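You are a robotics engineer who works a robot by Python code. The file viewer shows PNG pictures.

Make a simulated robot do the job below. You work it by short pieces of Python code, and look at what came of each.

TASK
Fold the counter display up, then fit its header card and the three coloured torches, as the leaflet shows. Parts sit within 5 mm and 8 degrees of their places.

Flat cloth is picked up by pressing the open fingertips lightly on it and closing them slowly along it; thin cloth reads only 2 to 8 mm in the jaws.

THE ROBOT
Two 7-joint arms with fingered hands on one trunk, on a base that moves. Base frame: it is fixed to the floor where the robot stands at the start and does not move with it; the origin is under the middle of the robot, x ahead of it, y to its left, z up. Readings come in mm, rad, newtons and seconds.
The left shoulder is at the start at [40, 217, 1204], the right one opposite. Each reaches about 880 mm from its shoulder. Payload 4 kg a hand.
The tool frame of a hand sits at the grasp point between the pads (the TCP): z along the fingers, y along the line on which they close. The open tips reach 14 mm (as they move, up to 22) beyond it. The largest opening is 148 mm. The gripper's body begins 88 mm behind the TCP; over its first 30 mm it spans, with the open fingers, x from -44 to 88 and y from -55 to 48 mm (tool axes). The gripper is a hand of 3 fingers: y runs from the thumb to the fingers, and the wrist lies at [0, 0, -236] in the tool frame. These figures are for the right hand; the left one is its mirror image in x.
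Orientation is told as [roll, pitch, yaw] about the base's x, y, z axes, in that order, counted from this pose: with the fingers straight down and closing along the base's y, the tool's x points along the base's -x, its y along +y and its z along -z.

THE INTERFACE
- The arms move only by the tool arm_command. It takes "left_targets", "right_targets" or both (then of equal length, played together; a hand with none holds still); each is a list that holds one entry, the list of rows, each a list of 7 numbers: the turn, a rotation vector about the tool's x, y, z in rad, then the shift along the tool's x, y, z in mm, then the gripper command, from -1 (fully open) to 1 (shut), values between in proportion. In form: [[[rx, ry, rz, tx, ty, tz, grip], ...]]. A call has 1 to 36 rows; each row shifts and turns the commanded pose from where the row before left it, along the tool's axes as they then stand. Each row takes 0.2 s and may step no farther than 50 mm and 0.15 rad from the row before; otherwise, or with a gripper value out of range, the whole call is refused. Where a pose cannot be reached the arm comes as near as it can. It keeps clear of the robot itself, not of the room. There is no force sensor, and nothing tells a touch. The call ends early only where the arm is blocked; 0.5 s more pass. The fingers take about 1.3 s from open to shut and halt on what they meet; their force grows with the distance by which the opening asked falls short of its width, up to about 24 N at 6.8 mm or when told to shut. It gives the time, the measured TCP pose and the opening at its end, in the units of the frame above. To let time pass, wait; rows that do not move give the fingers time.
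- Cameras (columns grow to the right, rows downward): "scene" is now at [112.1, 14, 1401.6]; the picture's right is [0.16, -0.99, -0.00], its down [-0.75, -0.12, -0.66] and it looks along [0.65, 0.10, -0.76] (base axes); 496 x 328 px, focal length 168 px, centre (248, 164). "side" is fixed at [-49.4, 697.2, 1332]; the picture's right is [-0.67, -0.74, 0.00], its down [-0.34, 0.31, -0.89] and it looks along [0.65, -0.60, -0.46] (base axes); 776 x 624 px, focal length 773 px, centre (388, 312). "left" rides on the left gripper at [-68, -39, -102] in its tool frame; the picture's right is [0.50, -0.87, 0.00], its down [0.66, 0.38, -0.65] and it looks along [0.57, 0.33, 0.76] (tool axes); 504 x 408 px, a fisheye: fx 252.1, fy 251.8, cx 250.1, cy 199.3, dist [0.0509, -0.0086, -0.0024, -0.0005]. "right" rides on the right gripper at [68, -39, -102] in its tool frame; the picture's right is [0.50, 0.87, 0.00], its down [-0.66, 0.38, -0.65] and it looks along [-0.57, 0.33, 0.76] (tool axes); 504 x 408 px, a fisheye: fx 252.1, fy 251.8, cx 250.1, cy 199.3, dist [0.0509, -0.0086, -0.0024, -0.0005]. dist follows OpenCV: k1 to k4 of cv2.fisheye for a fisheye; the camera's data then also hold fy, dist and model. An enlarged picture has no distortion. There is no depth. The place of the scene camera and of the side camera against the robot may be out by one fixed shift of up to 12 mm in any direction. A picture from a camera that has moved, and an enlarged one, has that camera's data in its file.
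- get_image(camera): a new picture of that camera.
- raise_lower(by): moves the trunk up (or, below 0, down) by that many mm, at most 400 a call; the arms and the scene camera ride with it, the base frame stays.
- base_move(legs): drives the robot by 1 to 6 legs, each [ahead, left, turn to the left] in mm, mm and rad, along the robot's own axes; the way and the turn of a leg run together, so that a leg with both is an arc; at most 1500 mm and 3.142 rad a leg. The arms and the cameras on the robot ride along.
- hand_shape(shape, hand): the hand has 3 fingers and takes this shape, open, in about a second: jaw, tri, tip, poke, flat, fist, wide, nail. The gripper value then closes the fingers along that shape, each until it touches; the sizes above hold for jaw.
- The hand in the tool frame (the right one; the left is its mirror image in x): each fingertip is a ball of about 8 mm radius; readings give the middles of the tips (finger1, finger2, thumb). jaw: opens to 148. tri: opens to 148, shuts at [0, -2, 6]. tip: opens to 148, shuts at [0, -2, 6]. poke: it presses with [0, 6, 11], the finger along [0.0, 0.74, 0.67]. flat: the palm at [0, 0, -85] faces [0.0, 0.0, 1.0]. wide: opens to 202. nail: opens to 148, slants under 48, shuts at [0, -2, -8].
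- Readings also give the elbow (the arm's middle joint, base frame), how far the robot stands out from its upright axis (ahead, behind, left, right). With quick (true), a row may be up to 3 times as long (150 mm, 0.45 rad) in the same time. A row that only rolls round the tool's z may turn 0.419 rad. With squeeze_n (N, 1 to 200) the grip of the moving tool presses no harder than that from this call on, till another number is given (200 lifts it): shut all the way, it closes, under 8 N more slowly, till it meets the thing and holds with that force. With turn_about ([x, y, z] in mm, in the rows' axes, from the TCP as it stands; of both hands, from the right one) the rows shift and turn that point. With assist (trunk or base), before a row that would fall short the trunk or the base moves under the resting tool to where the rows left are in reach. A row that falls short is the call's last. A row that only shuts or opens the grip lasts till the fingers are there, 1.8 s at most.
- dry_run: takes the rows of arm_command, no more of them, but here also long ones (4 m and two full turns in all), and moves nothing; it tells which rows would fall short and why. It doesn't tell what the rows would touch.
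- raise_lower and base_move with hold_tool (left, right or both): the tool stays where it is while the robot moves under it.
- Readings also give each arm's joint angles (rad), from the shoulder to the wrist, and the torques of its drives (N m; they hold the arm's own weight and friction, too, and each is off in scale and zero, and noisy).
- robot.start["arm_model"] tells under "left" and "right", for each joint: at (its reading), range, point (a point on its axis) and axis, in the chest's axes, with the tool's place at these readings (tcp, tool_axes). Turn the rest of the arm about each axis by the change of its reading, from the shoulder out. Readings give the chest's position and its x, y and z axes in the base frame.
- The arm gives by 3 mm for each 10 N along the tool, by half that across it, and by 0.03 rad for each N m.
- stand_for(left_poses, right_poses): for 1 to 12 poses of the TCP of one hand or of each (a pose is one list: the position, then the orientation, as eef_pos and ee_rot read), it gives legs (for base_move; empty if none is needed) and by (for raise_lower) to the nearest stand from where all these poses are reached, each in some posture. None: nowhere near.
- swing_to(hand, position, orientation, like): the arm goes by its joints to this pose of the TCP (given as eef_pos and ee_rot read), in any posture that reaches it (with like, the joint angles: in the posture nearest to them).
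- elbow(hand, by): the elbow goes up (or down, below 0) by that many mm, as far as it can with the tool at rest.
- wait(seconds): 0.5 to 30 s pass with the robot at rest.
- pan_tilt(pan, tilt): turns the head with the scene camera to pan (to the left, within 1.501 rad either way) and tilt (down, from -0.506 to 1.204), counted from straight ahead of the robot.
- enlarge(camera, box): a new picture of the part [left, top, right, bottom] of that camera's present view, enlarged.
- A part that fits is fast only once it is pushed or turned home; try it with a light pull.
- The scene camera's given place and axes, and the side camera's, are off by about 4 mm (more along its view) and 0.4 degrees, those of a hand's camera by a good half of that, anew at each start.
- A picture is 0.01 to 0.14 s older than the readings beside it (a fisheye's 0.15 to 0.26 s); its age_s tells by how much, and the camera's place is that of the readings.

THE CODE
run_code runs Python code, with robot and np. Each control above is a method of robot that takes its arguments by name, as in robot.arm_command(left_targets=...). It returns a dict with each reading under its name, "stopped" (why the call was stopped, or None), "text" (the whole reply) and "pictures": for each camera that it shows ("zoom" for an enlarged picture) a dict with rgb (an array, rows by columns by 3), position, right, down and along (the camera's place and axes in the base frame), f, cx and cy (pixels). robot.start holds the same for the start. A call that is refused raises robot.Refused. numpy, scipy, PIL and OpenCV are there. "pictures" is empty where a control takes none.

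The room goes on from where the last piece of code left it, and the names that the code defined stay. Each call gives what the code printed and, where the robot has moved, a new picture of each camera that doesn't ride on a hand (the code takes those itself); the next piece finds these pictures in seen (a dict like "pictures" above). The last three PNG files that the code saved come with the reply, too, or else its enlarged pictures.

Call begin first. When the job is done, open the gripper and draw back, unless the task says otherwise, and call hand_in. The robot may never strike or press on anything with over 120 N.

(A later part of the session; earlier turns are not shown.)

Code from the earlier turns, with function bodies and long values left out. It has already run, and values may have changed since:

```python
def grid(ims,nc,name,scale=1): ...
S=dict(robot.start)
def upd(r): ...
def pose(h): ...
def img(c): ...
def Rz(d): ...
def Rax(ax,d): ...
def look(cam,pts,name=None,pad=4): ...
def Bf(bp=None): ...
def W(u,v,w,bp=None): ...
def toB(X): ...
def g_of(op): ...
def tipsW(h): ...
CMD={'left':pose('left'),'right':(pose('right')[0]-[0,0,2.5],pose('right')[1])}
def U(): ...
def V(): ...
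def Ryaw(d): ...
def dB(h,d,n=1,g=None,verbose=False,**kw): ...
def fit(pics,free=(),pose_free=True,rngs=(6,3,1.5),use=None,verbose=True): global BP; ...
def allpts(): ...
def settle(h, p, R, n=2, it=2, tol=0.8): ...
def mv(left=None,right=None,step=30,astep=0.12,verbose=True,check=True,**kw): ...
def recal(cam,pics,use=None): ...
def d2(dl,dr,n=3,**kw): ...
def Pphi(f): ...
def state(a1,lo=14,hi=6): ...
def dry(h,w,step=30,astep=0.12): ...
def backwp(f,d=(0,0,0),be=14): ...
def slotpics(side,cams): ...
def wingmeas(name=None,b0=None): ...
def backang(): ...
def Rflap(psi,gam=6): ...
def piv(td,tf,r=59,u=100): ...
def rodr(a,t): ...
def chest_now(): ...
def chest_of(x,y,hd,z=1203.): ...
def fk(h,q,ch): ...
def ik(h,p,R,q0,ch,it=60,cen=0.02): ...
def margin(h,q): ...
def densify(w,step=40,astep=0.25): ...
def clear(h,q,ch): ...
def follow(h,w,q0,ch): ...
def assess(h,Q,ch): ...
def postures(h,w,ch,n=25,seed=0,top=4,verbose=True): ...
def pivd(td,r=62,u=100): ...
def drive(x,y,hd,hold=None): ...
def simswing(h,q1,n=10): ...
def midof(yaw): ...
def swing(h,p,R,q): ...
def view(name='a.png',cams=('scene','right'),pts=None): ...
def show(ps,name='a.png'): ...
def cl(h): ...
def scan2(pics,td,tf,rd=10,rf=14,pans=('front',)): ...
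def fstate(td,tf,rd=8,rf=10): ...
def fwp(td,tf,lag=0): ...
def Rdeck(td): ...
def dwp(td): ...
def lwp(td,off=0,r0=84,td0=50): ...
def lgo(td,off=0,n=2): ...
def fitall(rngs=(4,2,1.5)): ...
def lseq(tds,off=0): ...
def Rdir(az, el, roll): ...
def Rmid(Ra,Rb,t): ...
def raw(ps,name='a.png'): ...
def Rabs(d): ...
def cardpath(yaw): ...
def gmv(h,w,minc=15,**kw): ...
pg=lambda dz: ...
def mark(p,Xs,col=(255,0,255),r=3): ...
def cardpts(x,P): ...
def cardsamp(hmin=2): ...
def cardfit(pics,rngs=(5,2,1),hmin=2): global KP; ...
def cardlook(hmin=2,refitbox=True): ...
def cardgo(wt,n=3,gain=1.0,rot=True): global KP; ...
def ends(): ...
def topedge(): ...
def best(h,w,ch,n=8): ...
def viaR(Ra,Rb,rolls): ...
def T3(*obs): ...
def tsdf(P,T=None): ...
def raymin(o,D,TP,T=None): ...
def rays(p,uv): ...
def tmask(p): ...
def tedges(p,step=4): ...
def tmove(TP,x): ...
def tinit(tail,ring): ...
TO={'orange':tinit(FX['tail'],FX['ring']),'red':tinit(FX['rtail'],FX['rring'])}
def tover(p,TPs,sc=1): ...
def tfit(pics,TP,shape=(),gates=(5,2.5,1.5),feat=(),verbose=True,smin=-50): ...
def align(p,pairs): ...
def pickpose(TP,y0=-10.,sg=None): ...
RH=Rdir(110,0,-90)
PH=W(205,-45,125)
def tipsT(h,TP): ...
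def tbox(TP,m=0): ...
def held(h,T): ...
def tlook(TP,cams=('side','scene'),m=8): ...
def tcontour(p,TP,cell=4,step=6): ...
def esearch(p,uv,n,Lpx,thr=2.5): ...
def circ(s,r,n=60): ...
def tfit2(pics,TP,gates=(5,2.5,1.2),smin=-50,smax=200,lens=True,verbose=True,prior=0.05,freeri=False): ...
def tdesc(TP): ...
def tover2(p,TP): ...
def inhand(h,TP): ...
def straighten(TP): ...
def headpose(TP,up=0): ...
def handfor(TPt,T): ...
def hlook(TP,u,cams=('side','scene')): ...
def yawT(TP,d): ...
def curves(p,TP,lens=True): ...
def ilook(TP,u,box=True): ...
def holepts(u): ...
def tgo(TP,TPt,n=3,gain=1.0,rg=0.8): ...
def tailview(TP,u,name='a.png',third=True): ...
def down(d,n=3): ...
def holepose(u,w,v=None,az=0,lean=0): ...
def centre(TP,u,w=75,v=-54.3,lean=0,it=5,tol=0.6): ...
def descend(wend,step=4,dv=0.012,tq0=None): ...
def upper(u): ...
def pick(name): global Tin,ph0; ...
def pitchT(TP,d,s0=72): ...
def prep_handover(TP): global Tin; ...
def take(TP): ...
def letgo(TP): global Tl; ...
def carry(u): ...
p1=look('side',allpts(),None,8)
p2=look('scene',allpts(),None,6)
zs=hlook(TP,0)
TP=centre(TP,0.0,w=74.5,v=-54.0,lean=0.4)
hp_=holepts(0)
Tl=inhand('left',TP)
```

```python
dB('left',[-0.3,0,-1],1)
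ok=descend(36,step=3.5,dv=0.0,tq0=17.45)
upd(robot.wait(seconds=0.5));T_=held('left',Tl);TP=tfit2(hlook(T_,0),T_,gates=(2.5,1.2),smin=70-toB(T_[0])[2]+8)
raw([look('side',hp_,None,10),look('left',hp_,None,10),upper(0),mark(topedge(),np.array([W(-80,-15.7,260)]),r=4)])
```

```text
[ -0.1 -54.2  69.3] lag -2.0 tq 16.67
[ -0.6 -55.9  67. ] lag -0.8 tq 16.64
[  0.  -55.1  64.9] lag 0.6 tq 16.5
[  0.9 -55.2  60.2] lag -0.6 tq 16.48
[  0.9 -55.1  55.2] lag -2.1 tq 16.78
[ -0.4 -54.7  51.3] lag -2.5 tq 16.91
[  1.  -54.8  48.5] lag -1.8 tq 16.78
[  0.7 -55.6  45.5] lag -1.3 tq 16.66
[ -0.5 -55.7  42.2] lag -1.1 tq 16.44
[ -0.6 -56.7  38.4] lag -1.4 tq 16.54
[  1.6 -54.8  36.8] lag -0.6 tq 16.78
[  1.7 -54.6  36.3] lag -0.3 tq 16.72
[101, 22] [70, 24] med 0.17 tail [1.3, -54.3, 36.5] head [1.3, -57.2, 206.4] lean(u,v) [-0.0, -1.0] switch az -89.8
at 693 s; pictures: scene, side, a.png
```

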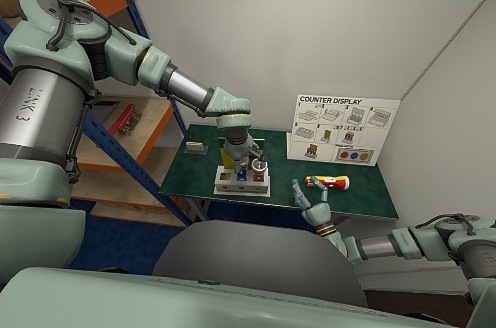

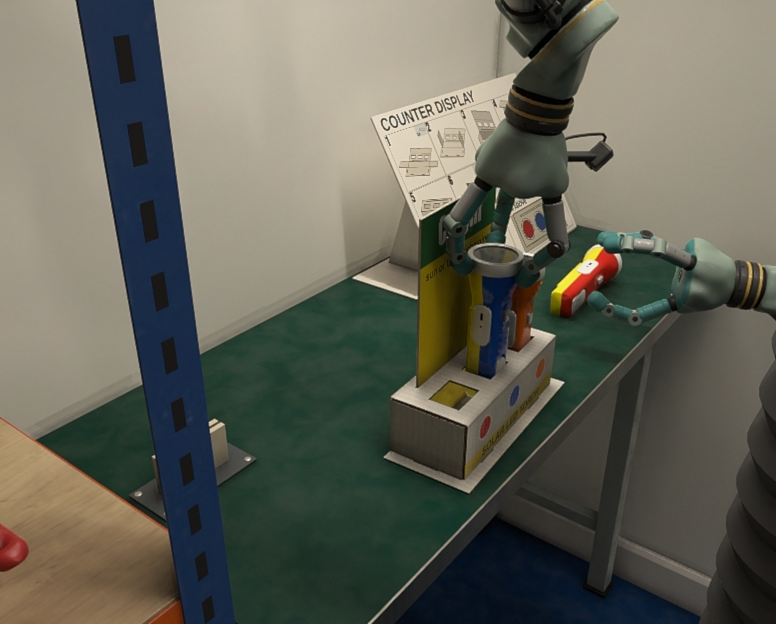

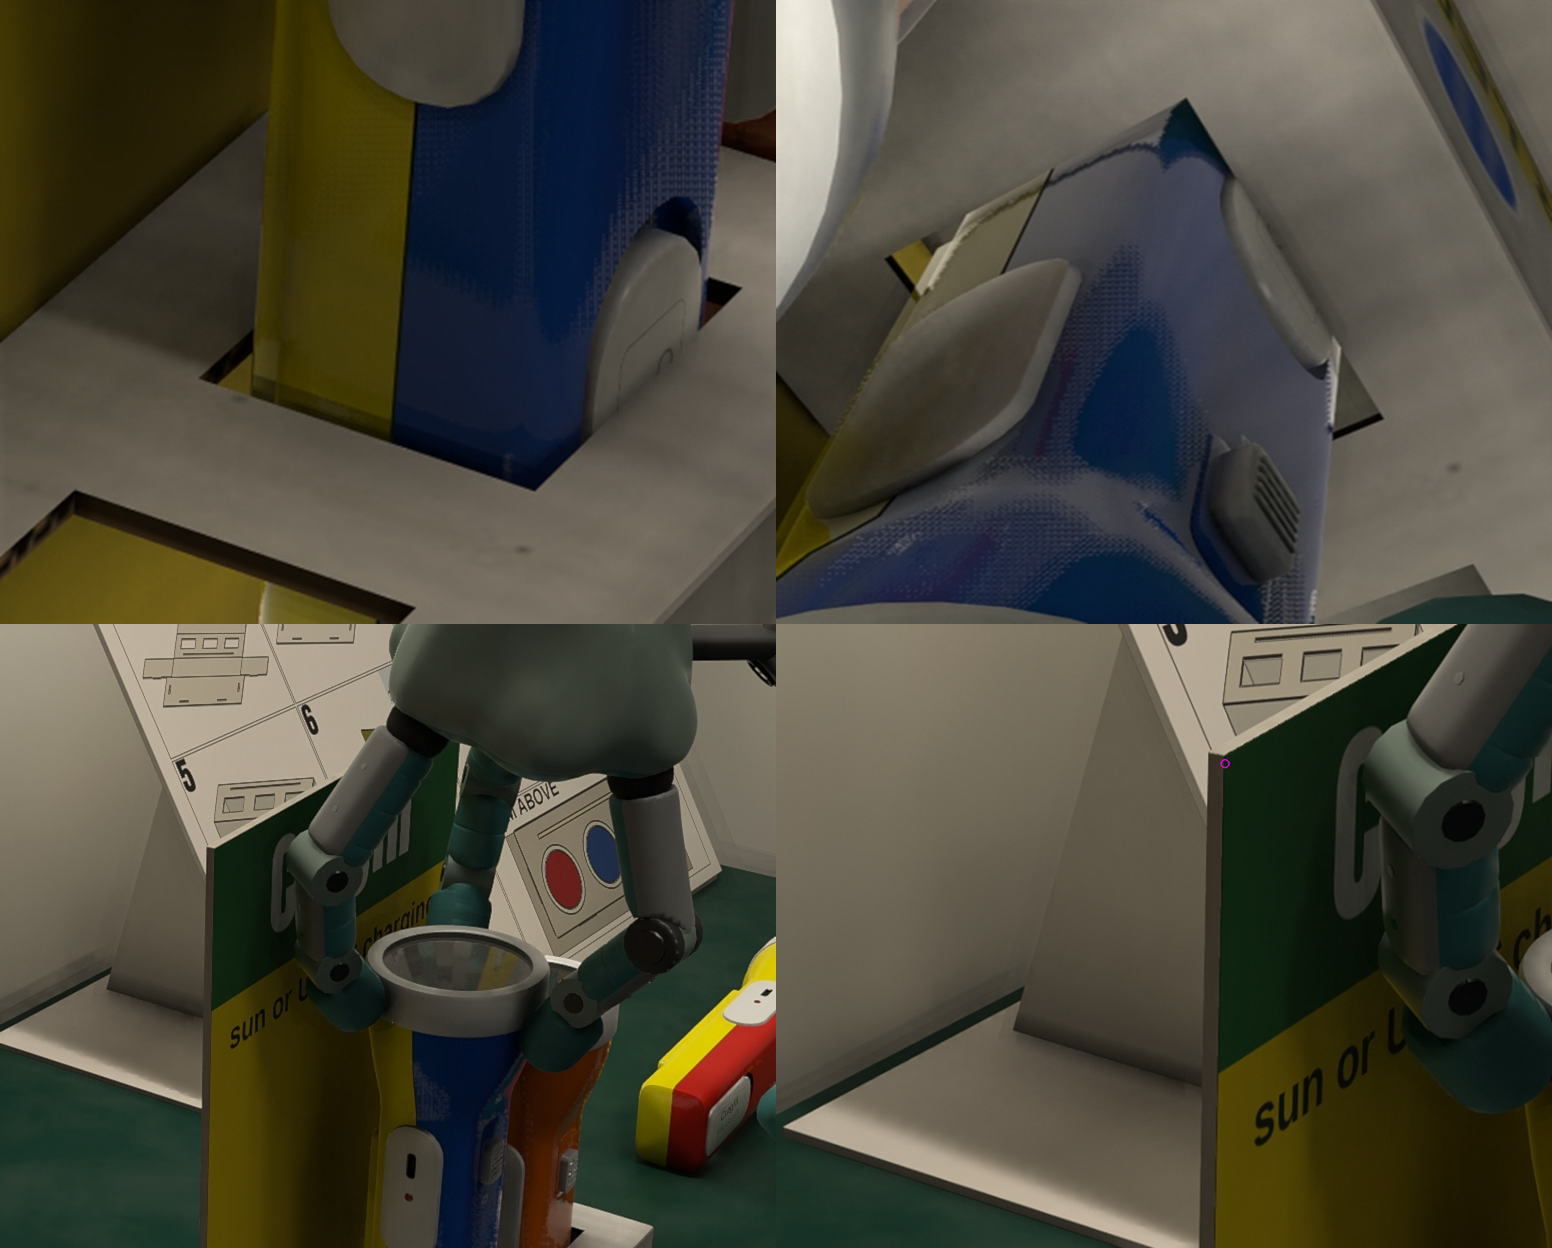

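```python
def leanU(TP,d,s0=0):
    Rr=Rax(V(),d);c=TP[0]+TP[1][:,0]*s0;R=Rr@TP[1];return c-R[:,0]*s0,R
Tt=leanU(holepose(0.2,33,-54.0,0,0.5),-0.7);print(tdesc(Tt))
TP=tgo(TP,Tt,2,1.0,1.0);Tl=inhand('left',TP)
ok=descend(16,step=4,dv=0.0,tq0=16.9)
upd(robot.wait(seconds=0.5));print(S['left_fingertips'])
def heads(cam): return look(cam,np.array([W(u,v,w) for u in(-45,105) for v in(-90,-15) for w in(150,200)]),None,3)
raw([heads('side'),heads('left'),heads('scene'),heads('right')])
```

```text
tail [0.2, -54.0, 33.0] head [-1.9, -55.5, 203.0] lean(u,v) [-0.7, -0.5] switch az -90.0
[ -0.7 -55.   30.1] lag 0.3 tq 16.9
[ -0.4 -54.1  24.2] lag -1.6 tq 16.94
[ -1.2 -53.6  19.8] lag -2.0 tq 17.06
[  0.1 -53.8  16.1] lag -1.9 tq 17.06
[[-29.2, 15.8, 5.7], [29.3, 16.4, 5.5], [0.1, -33.7, 5.2]]
at 698 s; pictures: scene, side, a.png
```

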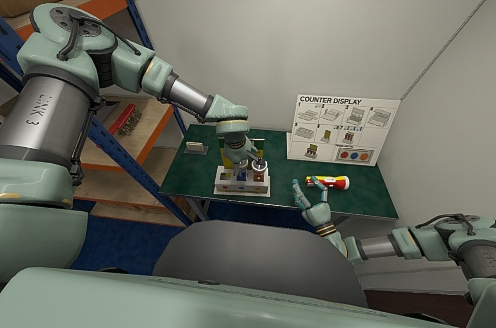

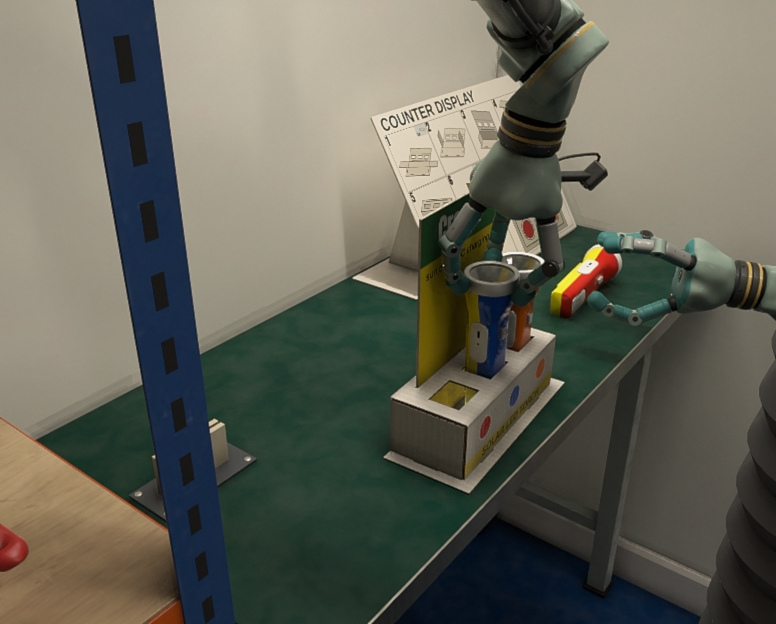

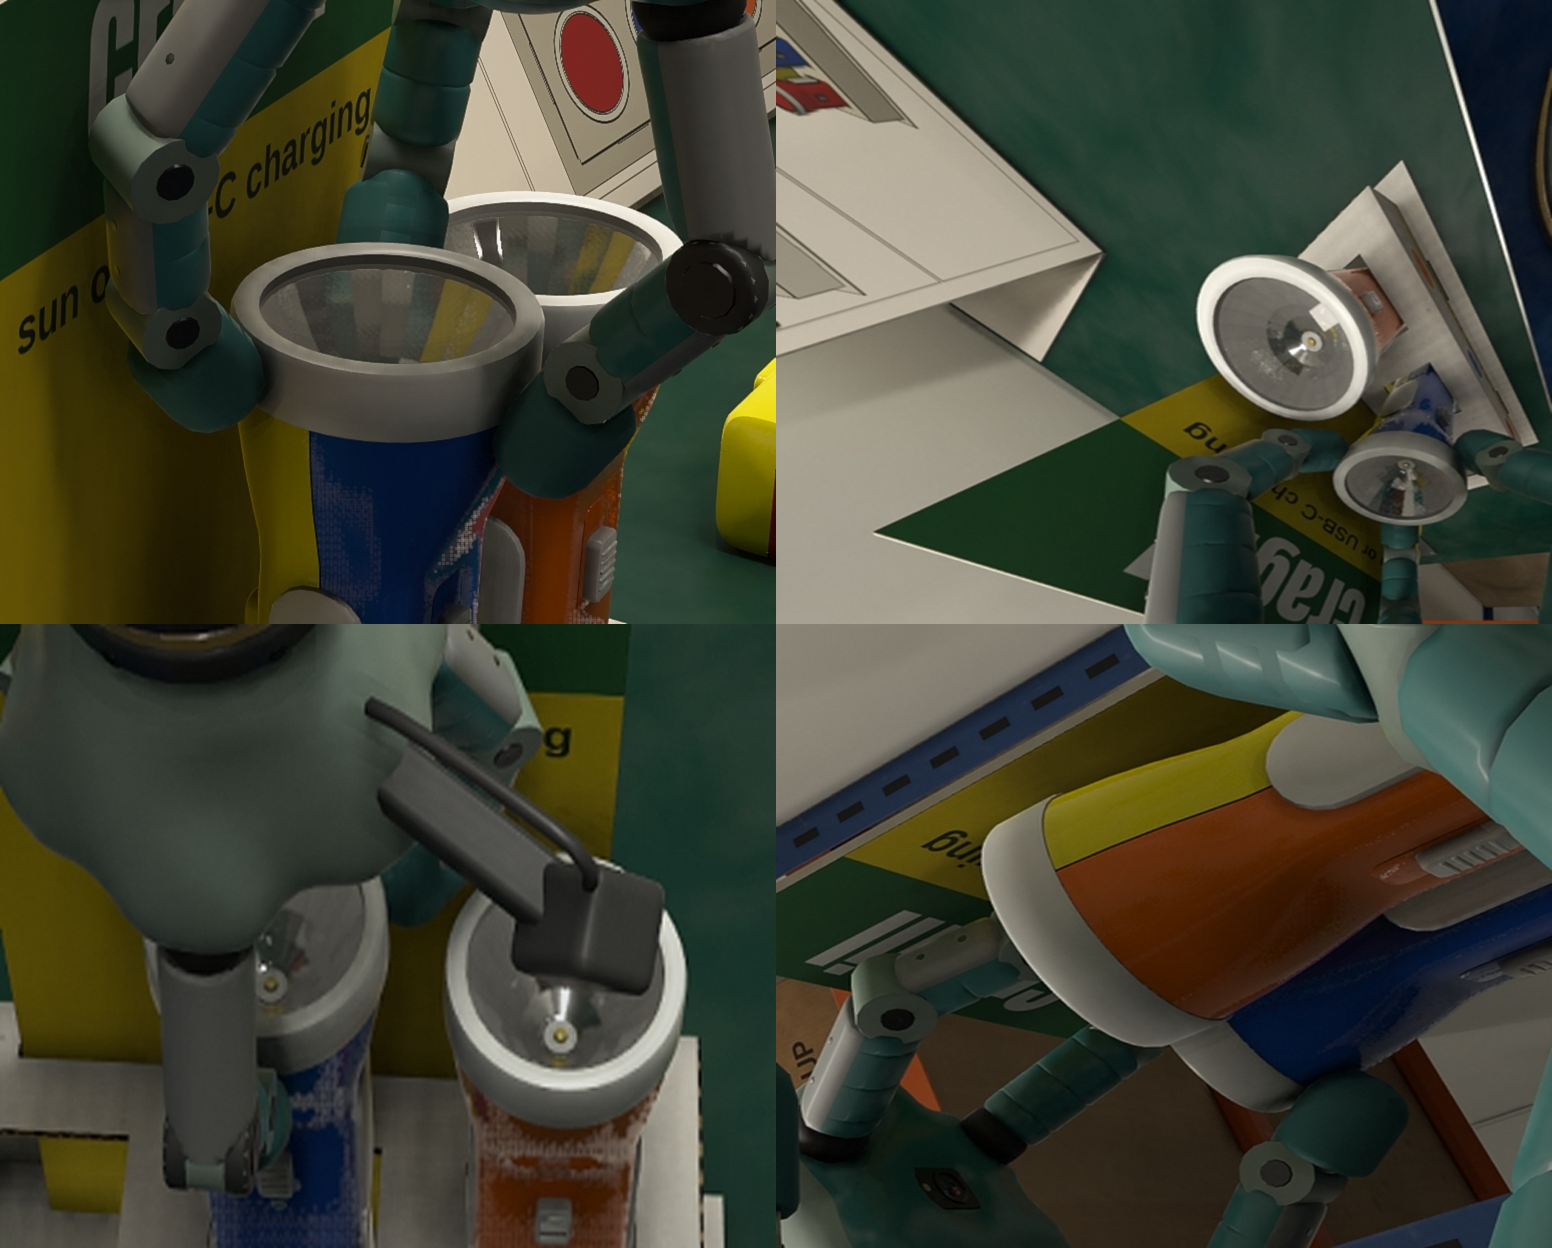

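```python
ok=descend(0.8,step=3.5,dv=0.0,tq0=17.0)
upd(robot.wait(seconds=0.5));print(S['left_fingertips'])
T_=held('left',Tl);TP=tfit2(hlook(T_,0),T_,gates=(2.5,1.2),smin=78);print(tipsT('left',TP))
def heads2(): return look('left',np.vstack([tipsW('left'),[W(45,-55,172),W(70,-26,172)]]),None,25)
raw([heads('side'),heads2()])
```

```text
[ -0.  -55.   12.8] lag -1.7 tq 17.03
[ -0.3 -54.6   9.6] lag -1.4 tq 16.97
[ -0.2 -53.5   6.6] lag -0.9 tq 16.83
[ -0.1 -54.1   3.2] lag -0.8 tq 16.92
[  0.4 -54.8   1.9] lag 0.4 tq 15.56
[ -0.  -53.4   0.6] lag 0.2 tq 14.6
resistance [[-28.9, 17.1, 5.2], [29.3, 16.4, 5.5], [0.1, -33.7, 5.2]]
[[-28.9, 17.1, 5.2], [29.3, 16.4, 5.5], [0.1, -33.7, 5.2]]
[78, 13] [57, 23] med 0.19 tail [8.0, -49.5, 1.5] head [-1.2, -55.7, 171.2] lean(u,v) [-3.1, -2.1] switch az -91.9
[[157.9, -28.5, 17.8], [159.9, 29.7, 18.7], [151.0, 2.1, -31.6]]
at 702 s; pictures: scene, side, a.png
```

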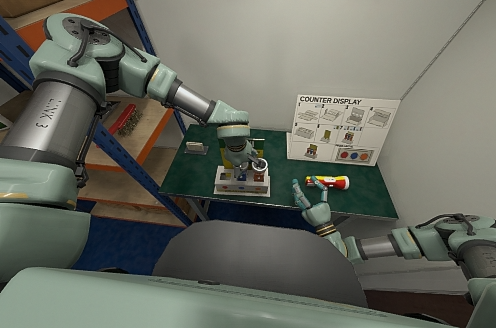

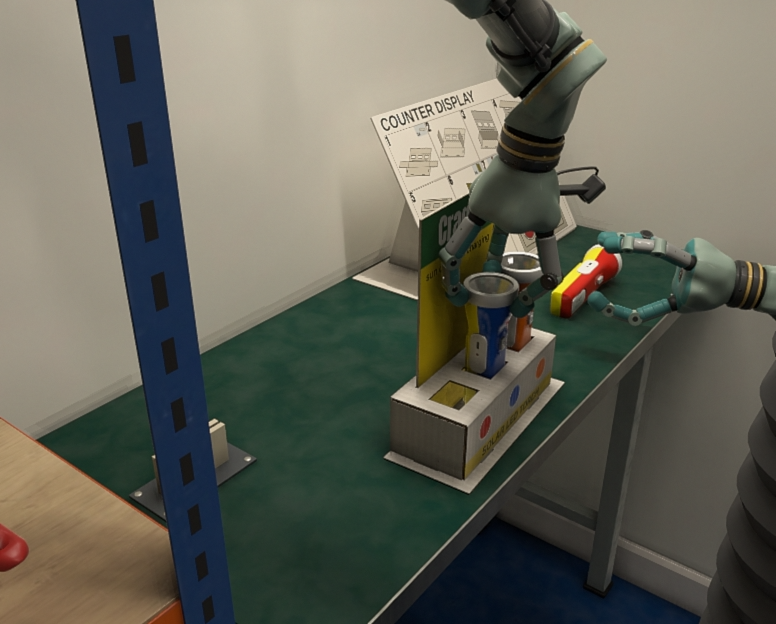

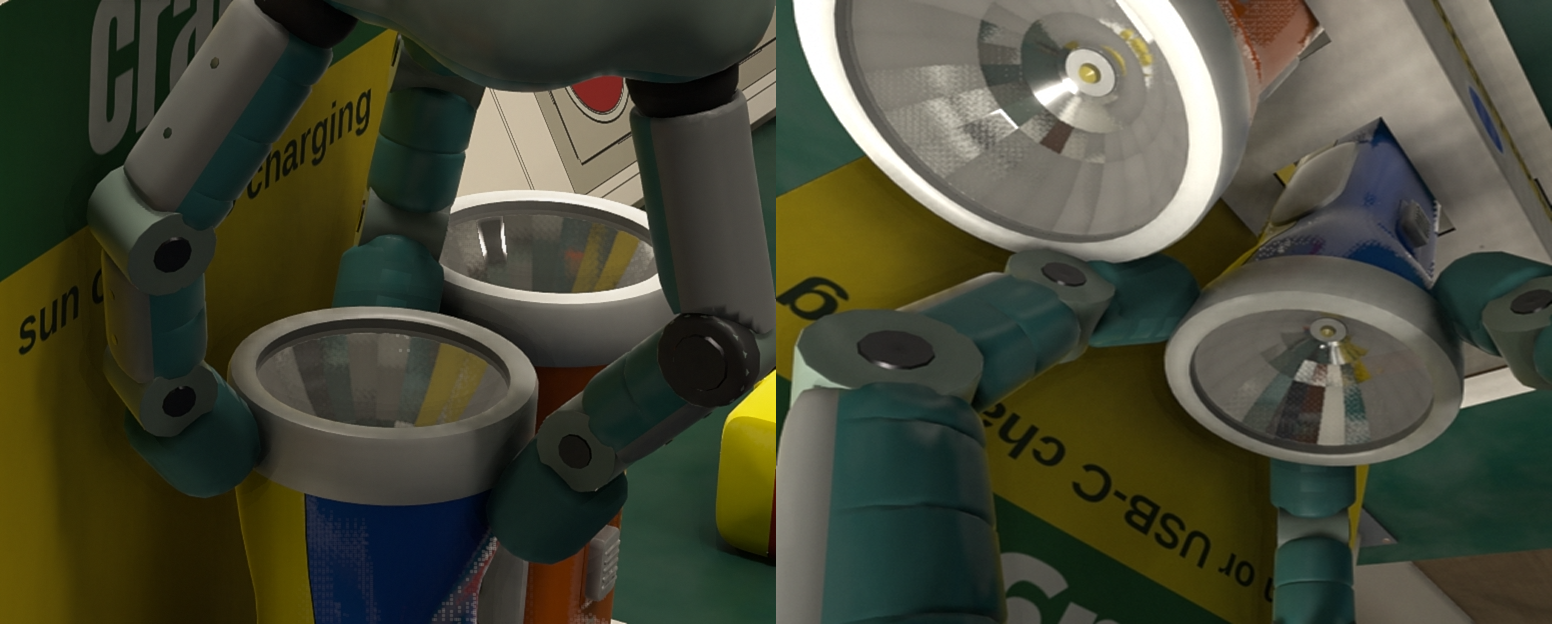

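```python
TP=T_
dB('left',[0,0,2],1)
dB('left',[-2.2,-1.4,0],4,g=g_of(62));upd(robot.wait(seconds=0.6));print(S['left_fingertips'],tipsT('left',TP))
h1=[heads('side'),heads2()]
dB('left',[-0.5,-0.5,12],4);upd(robot.wait(seconds=0.5));h2=[heads('side'),heads2()];print(S['left_fingertips'])
raw(h1+h2)
```

```text
[[-32.5, 17.8, 4.9], [30.9, 18.3, 5.2], [-0.3, -38.3, 5.4]] [[161.8, -30.6, 16.1], [161.5, 32.7, 19.9], [150.7, 4.4, -37.2]]
[[-32.5, 17.8, 4.9], [30.9, 18.3, 5.2], [-0.3, -38.3, 5.4]]
at 706 s; pictures: scene, side, a.png
```

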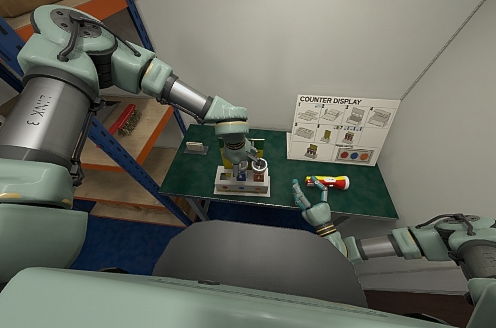

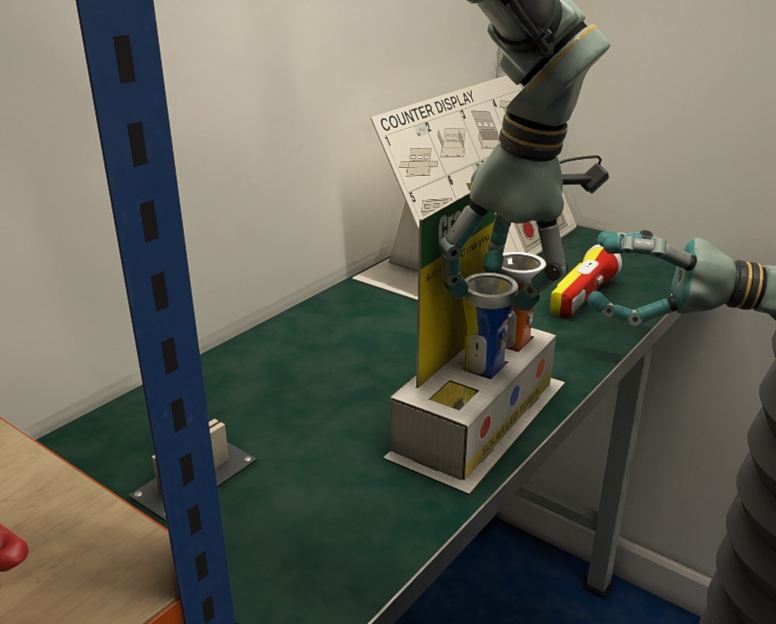

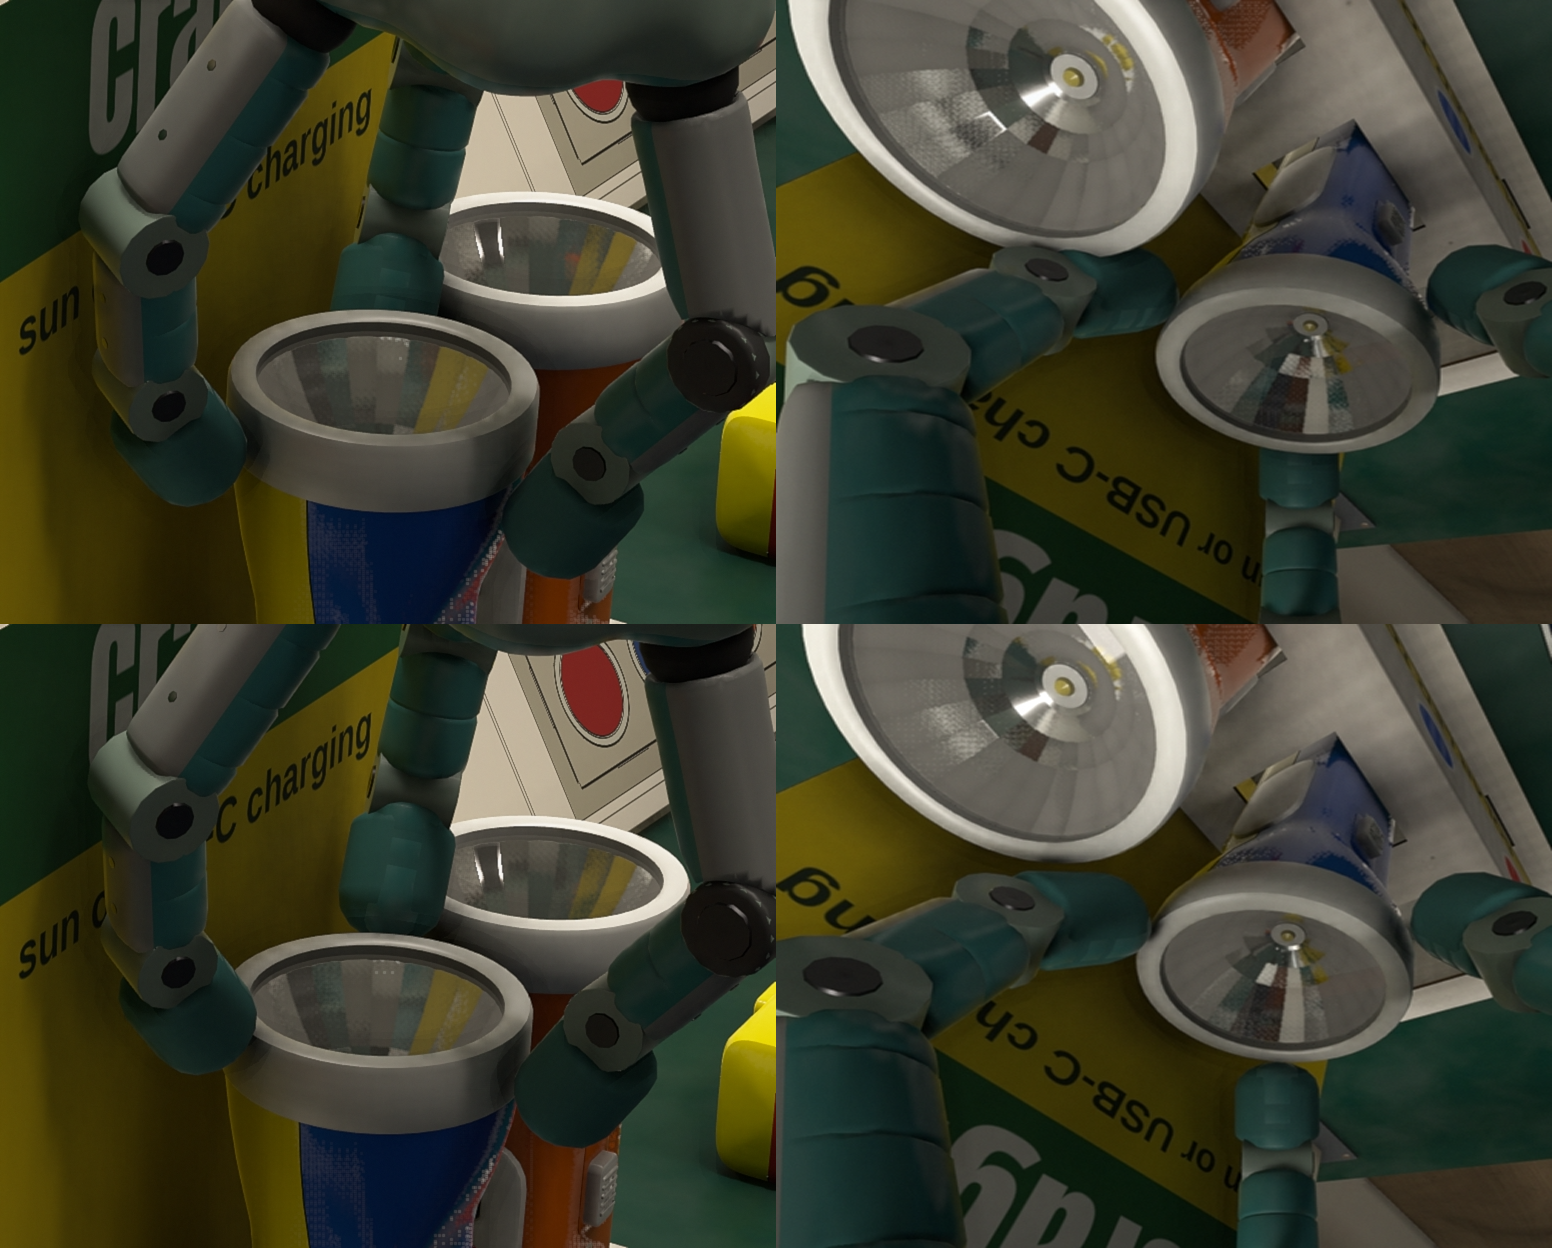

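```python
dB('left',[0,-2,25],3);gmv('left',[(W(0,-85,290),None,None,4)])
gmv('left',[(W(0,-90,330),Ryaw(-30),g_of(86)),(W(0,-90,330),Ryaw(22))])
SG=74.
ppr,Rkr=pickpose(TO['red'])
gmv('right',[(W(240,-90,160),Rmid(Rkr,RH,.66))]);upd(robot.elbow(hand='right',by=100));cl('right')
gmv('right',[(W(270,-75,170),Rmid(Rkr,RH,.33))]);upd(robot.elbow(hand='right',by=100));cl('right')
gmv('right',[(ppr+[0,0,120],Rkr,g_of(74))])
if S['right_joint angles'][2]>-1.9: upd(robot.elbow(hand='right',by=120));cl('right')
gmv('right',[(ppr+[0,0,45],Rkr)])
print(settle('right',ppr+[0,0,38],Rkr),tipsT('right',TO['red']))
upd(robot.wait(seconds=0.5))
bx=np.vstack([tbox(TO['red']),tipsW('right')])
zs=[look(c,bx,None,6) for c in('side','scene','right')]
raw([mark(tover2(z,TO['red']),tipsW('right')) for z in zs])
```

```text
left [275.8, 348.1, 1450.9] {'shelf': 94} [2.06, 0.39, -2.08, 2.12, -1.9, 1.28, -1.84]
left [277.8, 354.6, 1440.3] {'shelf': 83} [2.01, 0.42, -1.93, 1.95, -1.69, 1.52, -0.17]
right [274.3, -435.8, 1063.4] {'right': 81, 'body': 69} [0.62, 0.73, -1.51, 2.37, 0.17, -1.99, 1.0]
right [376.9, -385.8, 1166.4] {'right': 115, 'body': 69} [1.17, 0.6, -2.2, 2.37, 0.54, -2.34, 1.73]
right [388.5, -399.4, 1212.4] {'right': 97} [1.3, 0.68, -1.75, 2.3, 1.34, -2.12, 1.84]
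right [416.7, -360.4, 1308.4] {} [1.63, 0.55, -2.22, 2.29, 1.22, -1.78, 1.98]
right [392.3, -420.2, 1313.4] {'right': 77} [1.62, 0.73, -2.05, 1.61, 1.93, -1.35, 1.22]
right [395.7, -405.7, 1260.5] {'right': 91} [1.46, 0.68, -2.03, 1.49, 1.8, -1.23, 1.16]
[-1.4 -0.3  1.6] [[35.6, 38.1, 33.2], [112.7, 38.9, 32.8], [74.2, 39.2, -34.6]]
at 726 s; pictures: scene, side, a.png
```

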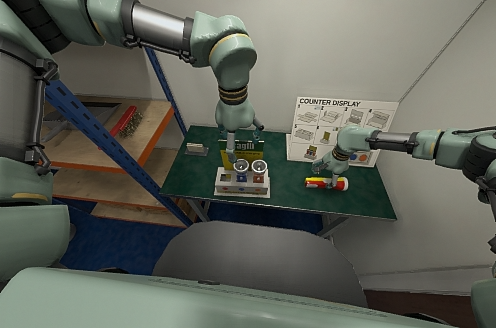

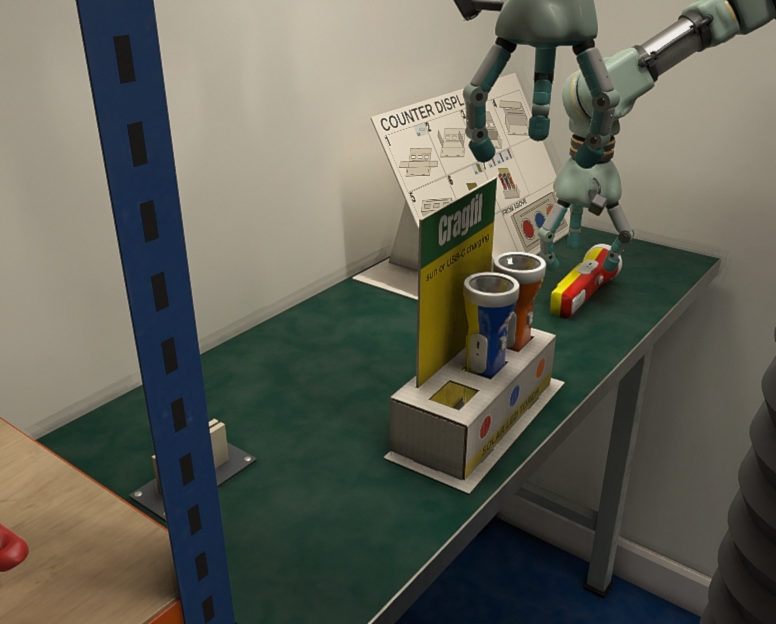

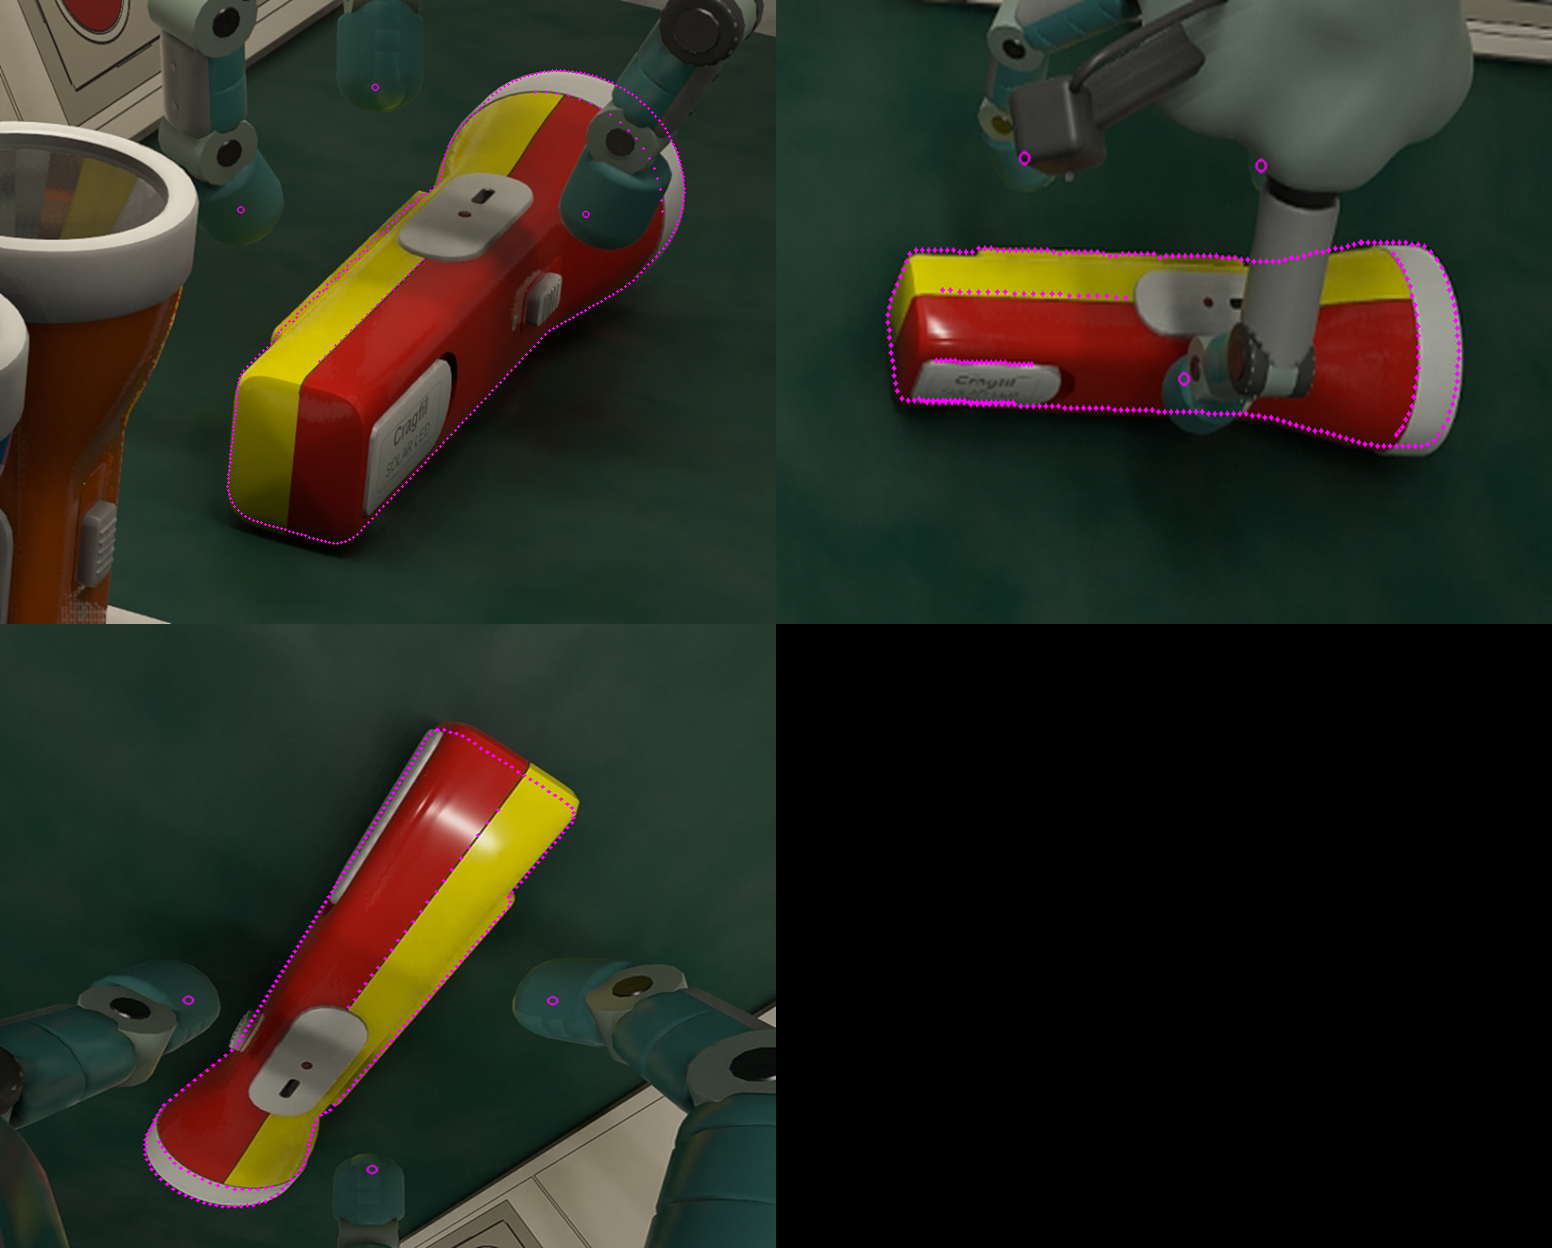

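```python
TPk=TO['red']
mv(right=[(CMD['right'][0]+TPk[1]@[0,-36,0],None,None,4)],verbose=False);t=np.array(tipsT('right',TPk));print(t.tolist())
e=np.array([74.5-t[2,0],-2-t[:,1].mean(),-1.5-(t[:2,2].mean()+t[2,2])/2])
mv(right=[(CMD['right'][0]+TPk[1]@e,None,None,2)],verbose=False);t=np.array(tipsT('right',TPk));print(t.tolist());assert t[2,0]<78.5
mv(right=[(None,None,g_of(54),3)],verbose=False);print(tipsT('right',TPk))
mv(right=[(None,None,g_of(33),6),(None,None,None,3)],verbose=False);print(S['right_opening'],S['right_fingertips'],tipsT('right',TPk))
upd(robot.wait(seconds=0.5));r0=img('right')['rgb'].copy();Tin=inhand('right',TPk)
mv(right=[(CMD['right'][0]+[0,0,20],None,None,4)],verbose=False);upd(robot.wait(seconds=0.5));print(S['right_opening'],S['right_fingertips'])
r1=img('right')['rgb'].copy();upd(robot.wait(seconds=1));print(S['right_opening'],S['right_fingertips'])
grid([r0,r1,img('right')['rgb']],3,'a.png')
```

```text
[[37.7, 1.2, 33.8], [114.8, 1.7, 33.5], [76.4, 2.0, -34.0]]
[[35.0, -1.9, 33.1], [112.1, -1.3, 32.8], [73.7, -0.9, -34.7]]
[[42.4, -1.1, 27.1], [104.5, -1.3, 26.6], [73.8, -1.9, -25.9]]
40.4 [[6.3, 13.0, -0.9], [-5.9, 13.5, 0.2], [-0.6, -30.7, 5.1]] [[67.3, 5.4, 22.0], [79.5, 4.3, 22.5], [74.3, -0.6, -21.7]]
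40.1 [[6.3, 13.0, -0.9], [-5.9, 13.5, 0.2], [-0.6, -30.7, 5.1]]
39.7 [[6.1, 12.9, -0.2], [-6.9, 12.9, 0.0], [-0.6, -30.7, 5.1]]
at 735 s; pictures: scene, side, a.png
```

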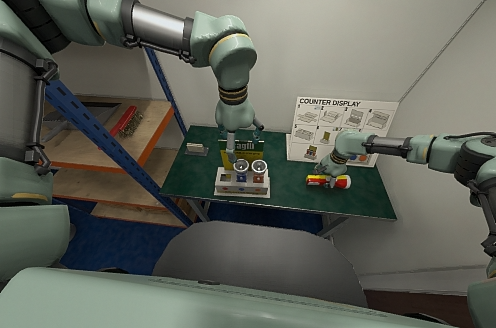

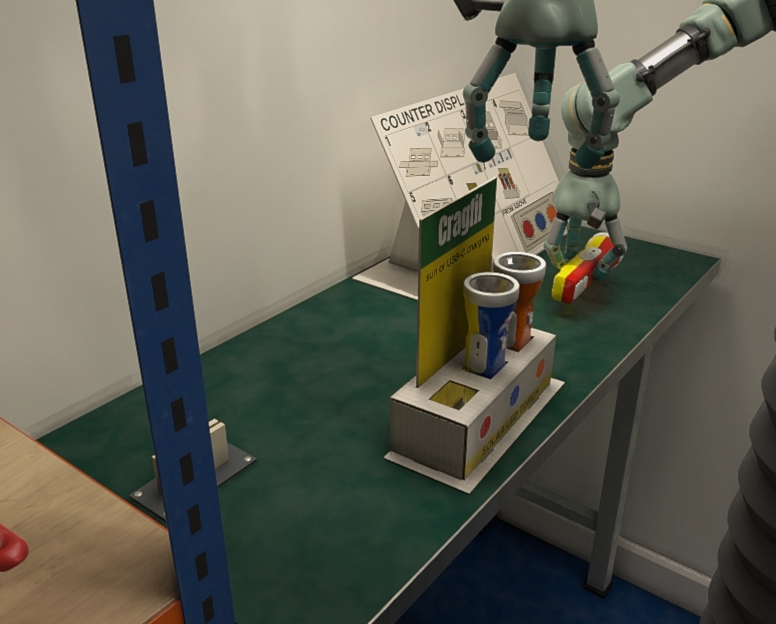

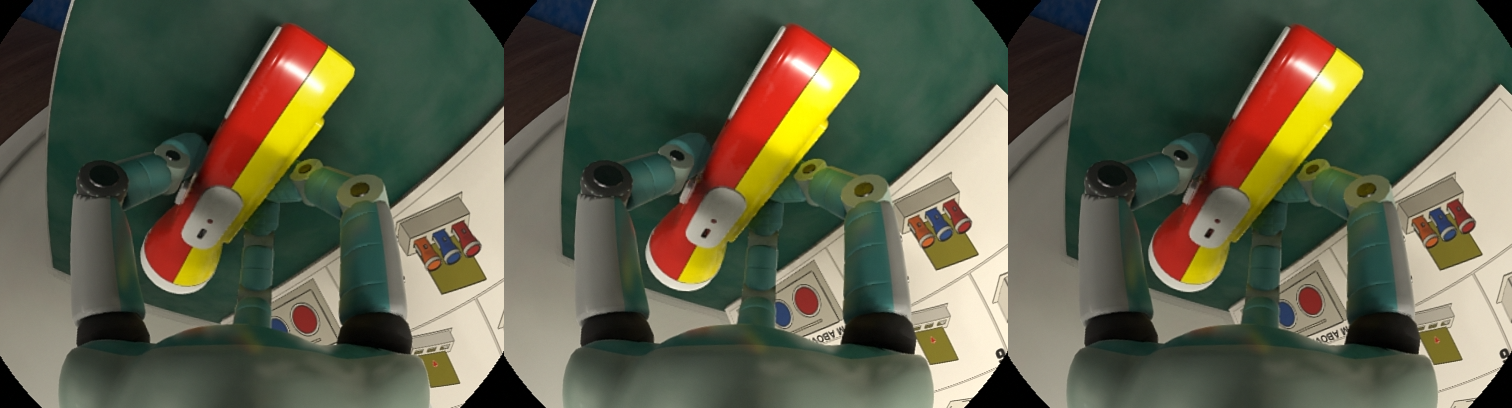

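```python
gmv('right',[(ppr+[0,0,105],Rkr,None,5)])
gmv('right',[(W(280,-60,160),Rmid(Rkr,RH,.33),None,8)]);print(S['right_fingertips'])
gmv('right',[(W(235,-55,155),Rmid(Rkr,RH,.66),None,8)]);print(S['right_fingertips'])
gmv('right',[(PH+Bf()@[5,-5,15],RH,None,8)]);upd(robot.wait(seconds=0.5));print(S['right_fingertips'])
TP=held('right',Tin);zs=tlook(TP,('side','scene'),20)
T0=[pitchT(TP,d) for d in(-2.5,2.5)];T0=max(T0,key=lambda T:toB(T[0]+170*T[1][:,0])[1])
TP=tfit2(zs,T0,gates=(4,2,1.2))
raw([tover2(z,TP) for z in zs])
```

```text
right [390.4, -419.8, 1294.7] {'right': 77} [1.57, 0.73, -2.02, 1.61, 1.89, -1.35, 1.23]
right [411.2, -374.7, 1298.2] {'right': 119} [1.58, 0.59, -2.18, 2.23, 1.18, -1.74, 1.88]
[[5.6, 13.3, -1.5], [-5.5, 12.6, 0.5], [-0.6, -30.7, 5.1]]
right [389.3, -367.3, 1178.7] {'body': 95} [1.24, 0.56, -2.21, 2.26, 0.53, -2.18, 1.69]
[[5.6, 13.3, -1.5], [-5.5, 12.6, 0.5], [-0.6, -30.7, 5.1]]
right [359.2, -402.4, 1142.3] {'right': 99, 'table': 104} [1.09, 0.64, -2.35, 1.92, -0.53, -1.75, 1.24]
[[5.6, 13.3, -1.5], [-5.6, 12.6, -1.5], [-0.6, -30.7, 5.1]]
[111, 58] [41, 68] med 0.23 tail [220.0, -40.6, 64.7] head [216.6, -38.3, 234.6] lean(u,v) [-1.1, 0.8] switch az 22.3
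at 744 s; pictures: scene, side, a.png
```

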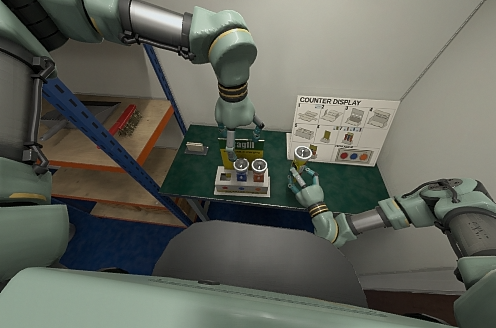

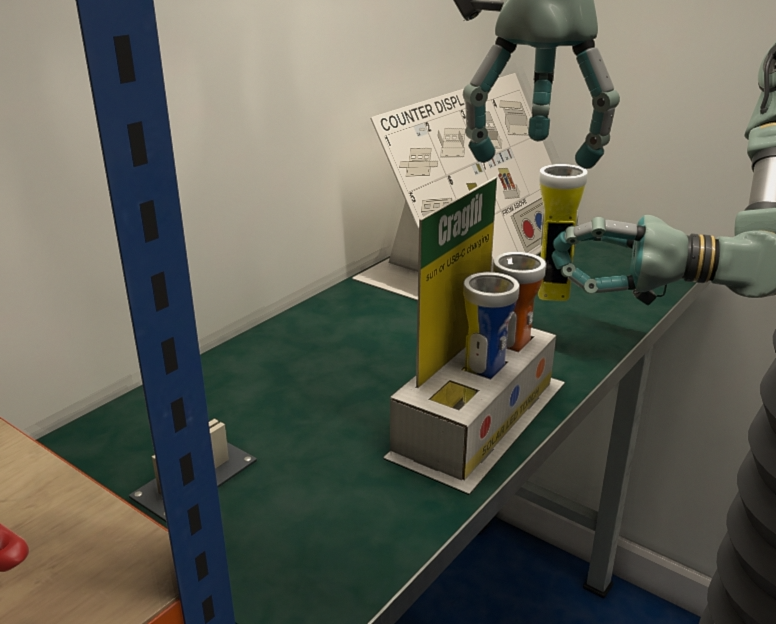

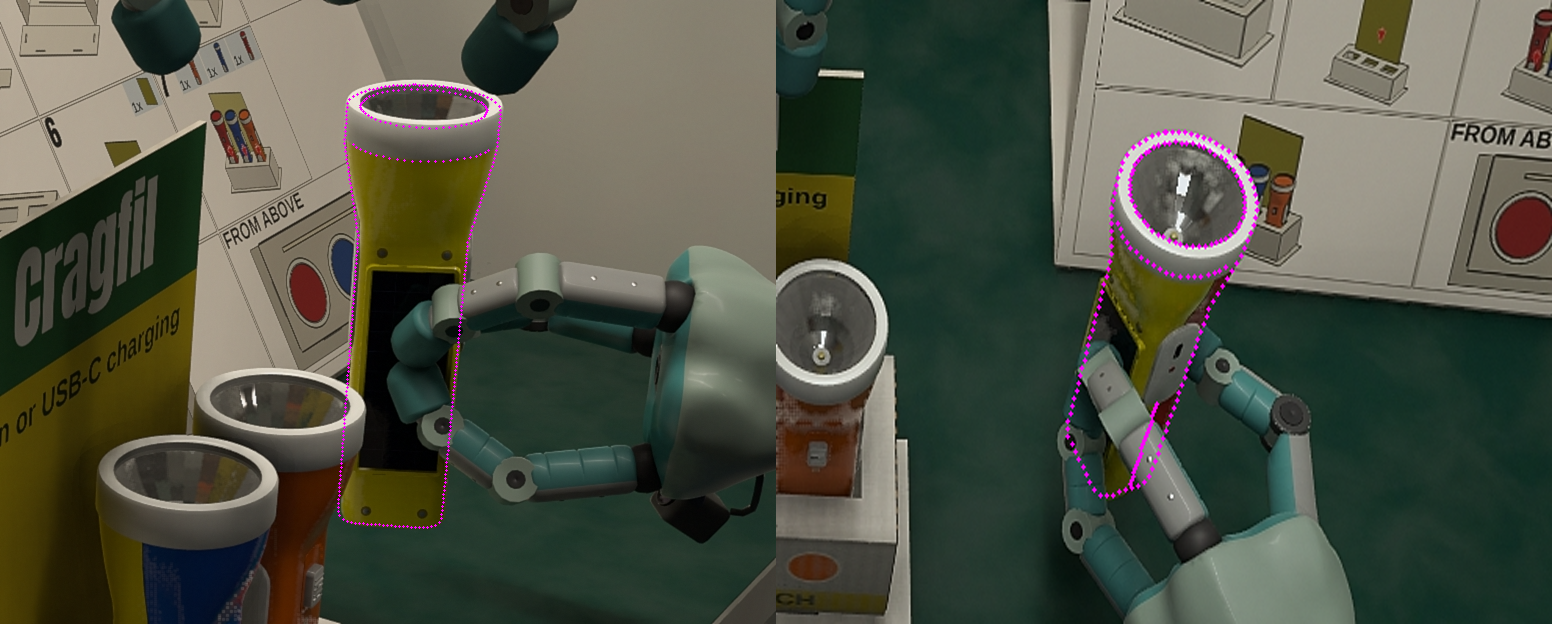

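```python
TILT=14.5
_hp=headpose
def headpose(TP,up=0):
    p,R=_hp(TP,up);return p,R@Rz(-5)
TP=prep_handover(TP)
```

```text
want tail [226.0, -38.0, 60.0] head [192.0, -52.1, 226.0] lean(u,v) [-11.5, -4.8] switch az 22.5
right [342.7, -405.9, 1119.6] {'right': 98, 'table': 100} [1.0, 0.65, -2.26, 1.88, -0.62, -1.7, 1.0]
[118, 57] [58, 81] med 0.29 tail [223.7, -39.2, 60.3] head [190.6, -52.9, 226.5] lean(u,v) [-11.2, -4.6] switch az 22.0
left [342.1, 160.0, 1395.6] {} [1.86, -0.14, -1.92, 1.29, -1.64, 1.59, -0.2]
[ 0.7 -1.9 -0.1]
[120, 41] [68, 73] med 0.32 tail [223.9, -39.5, 60.0] head [190.6, -52.9, 226.2] lean(u,v) [-11.3, -4.5] switch az 22.0
[[205.0, -39.4, 18.5], [203.7, 48.0, 11.2], [185.8, -1.1, -58.4]]
at 751 s; pictures: scene, side, a.png
```

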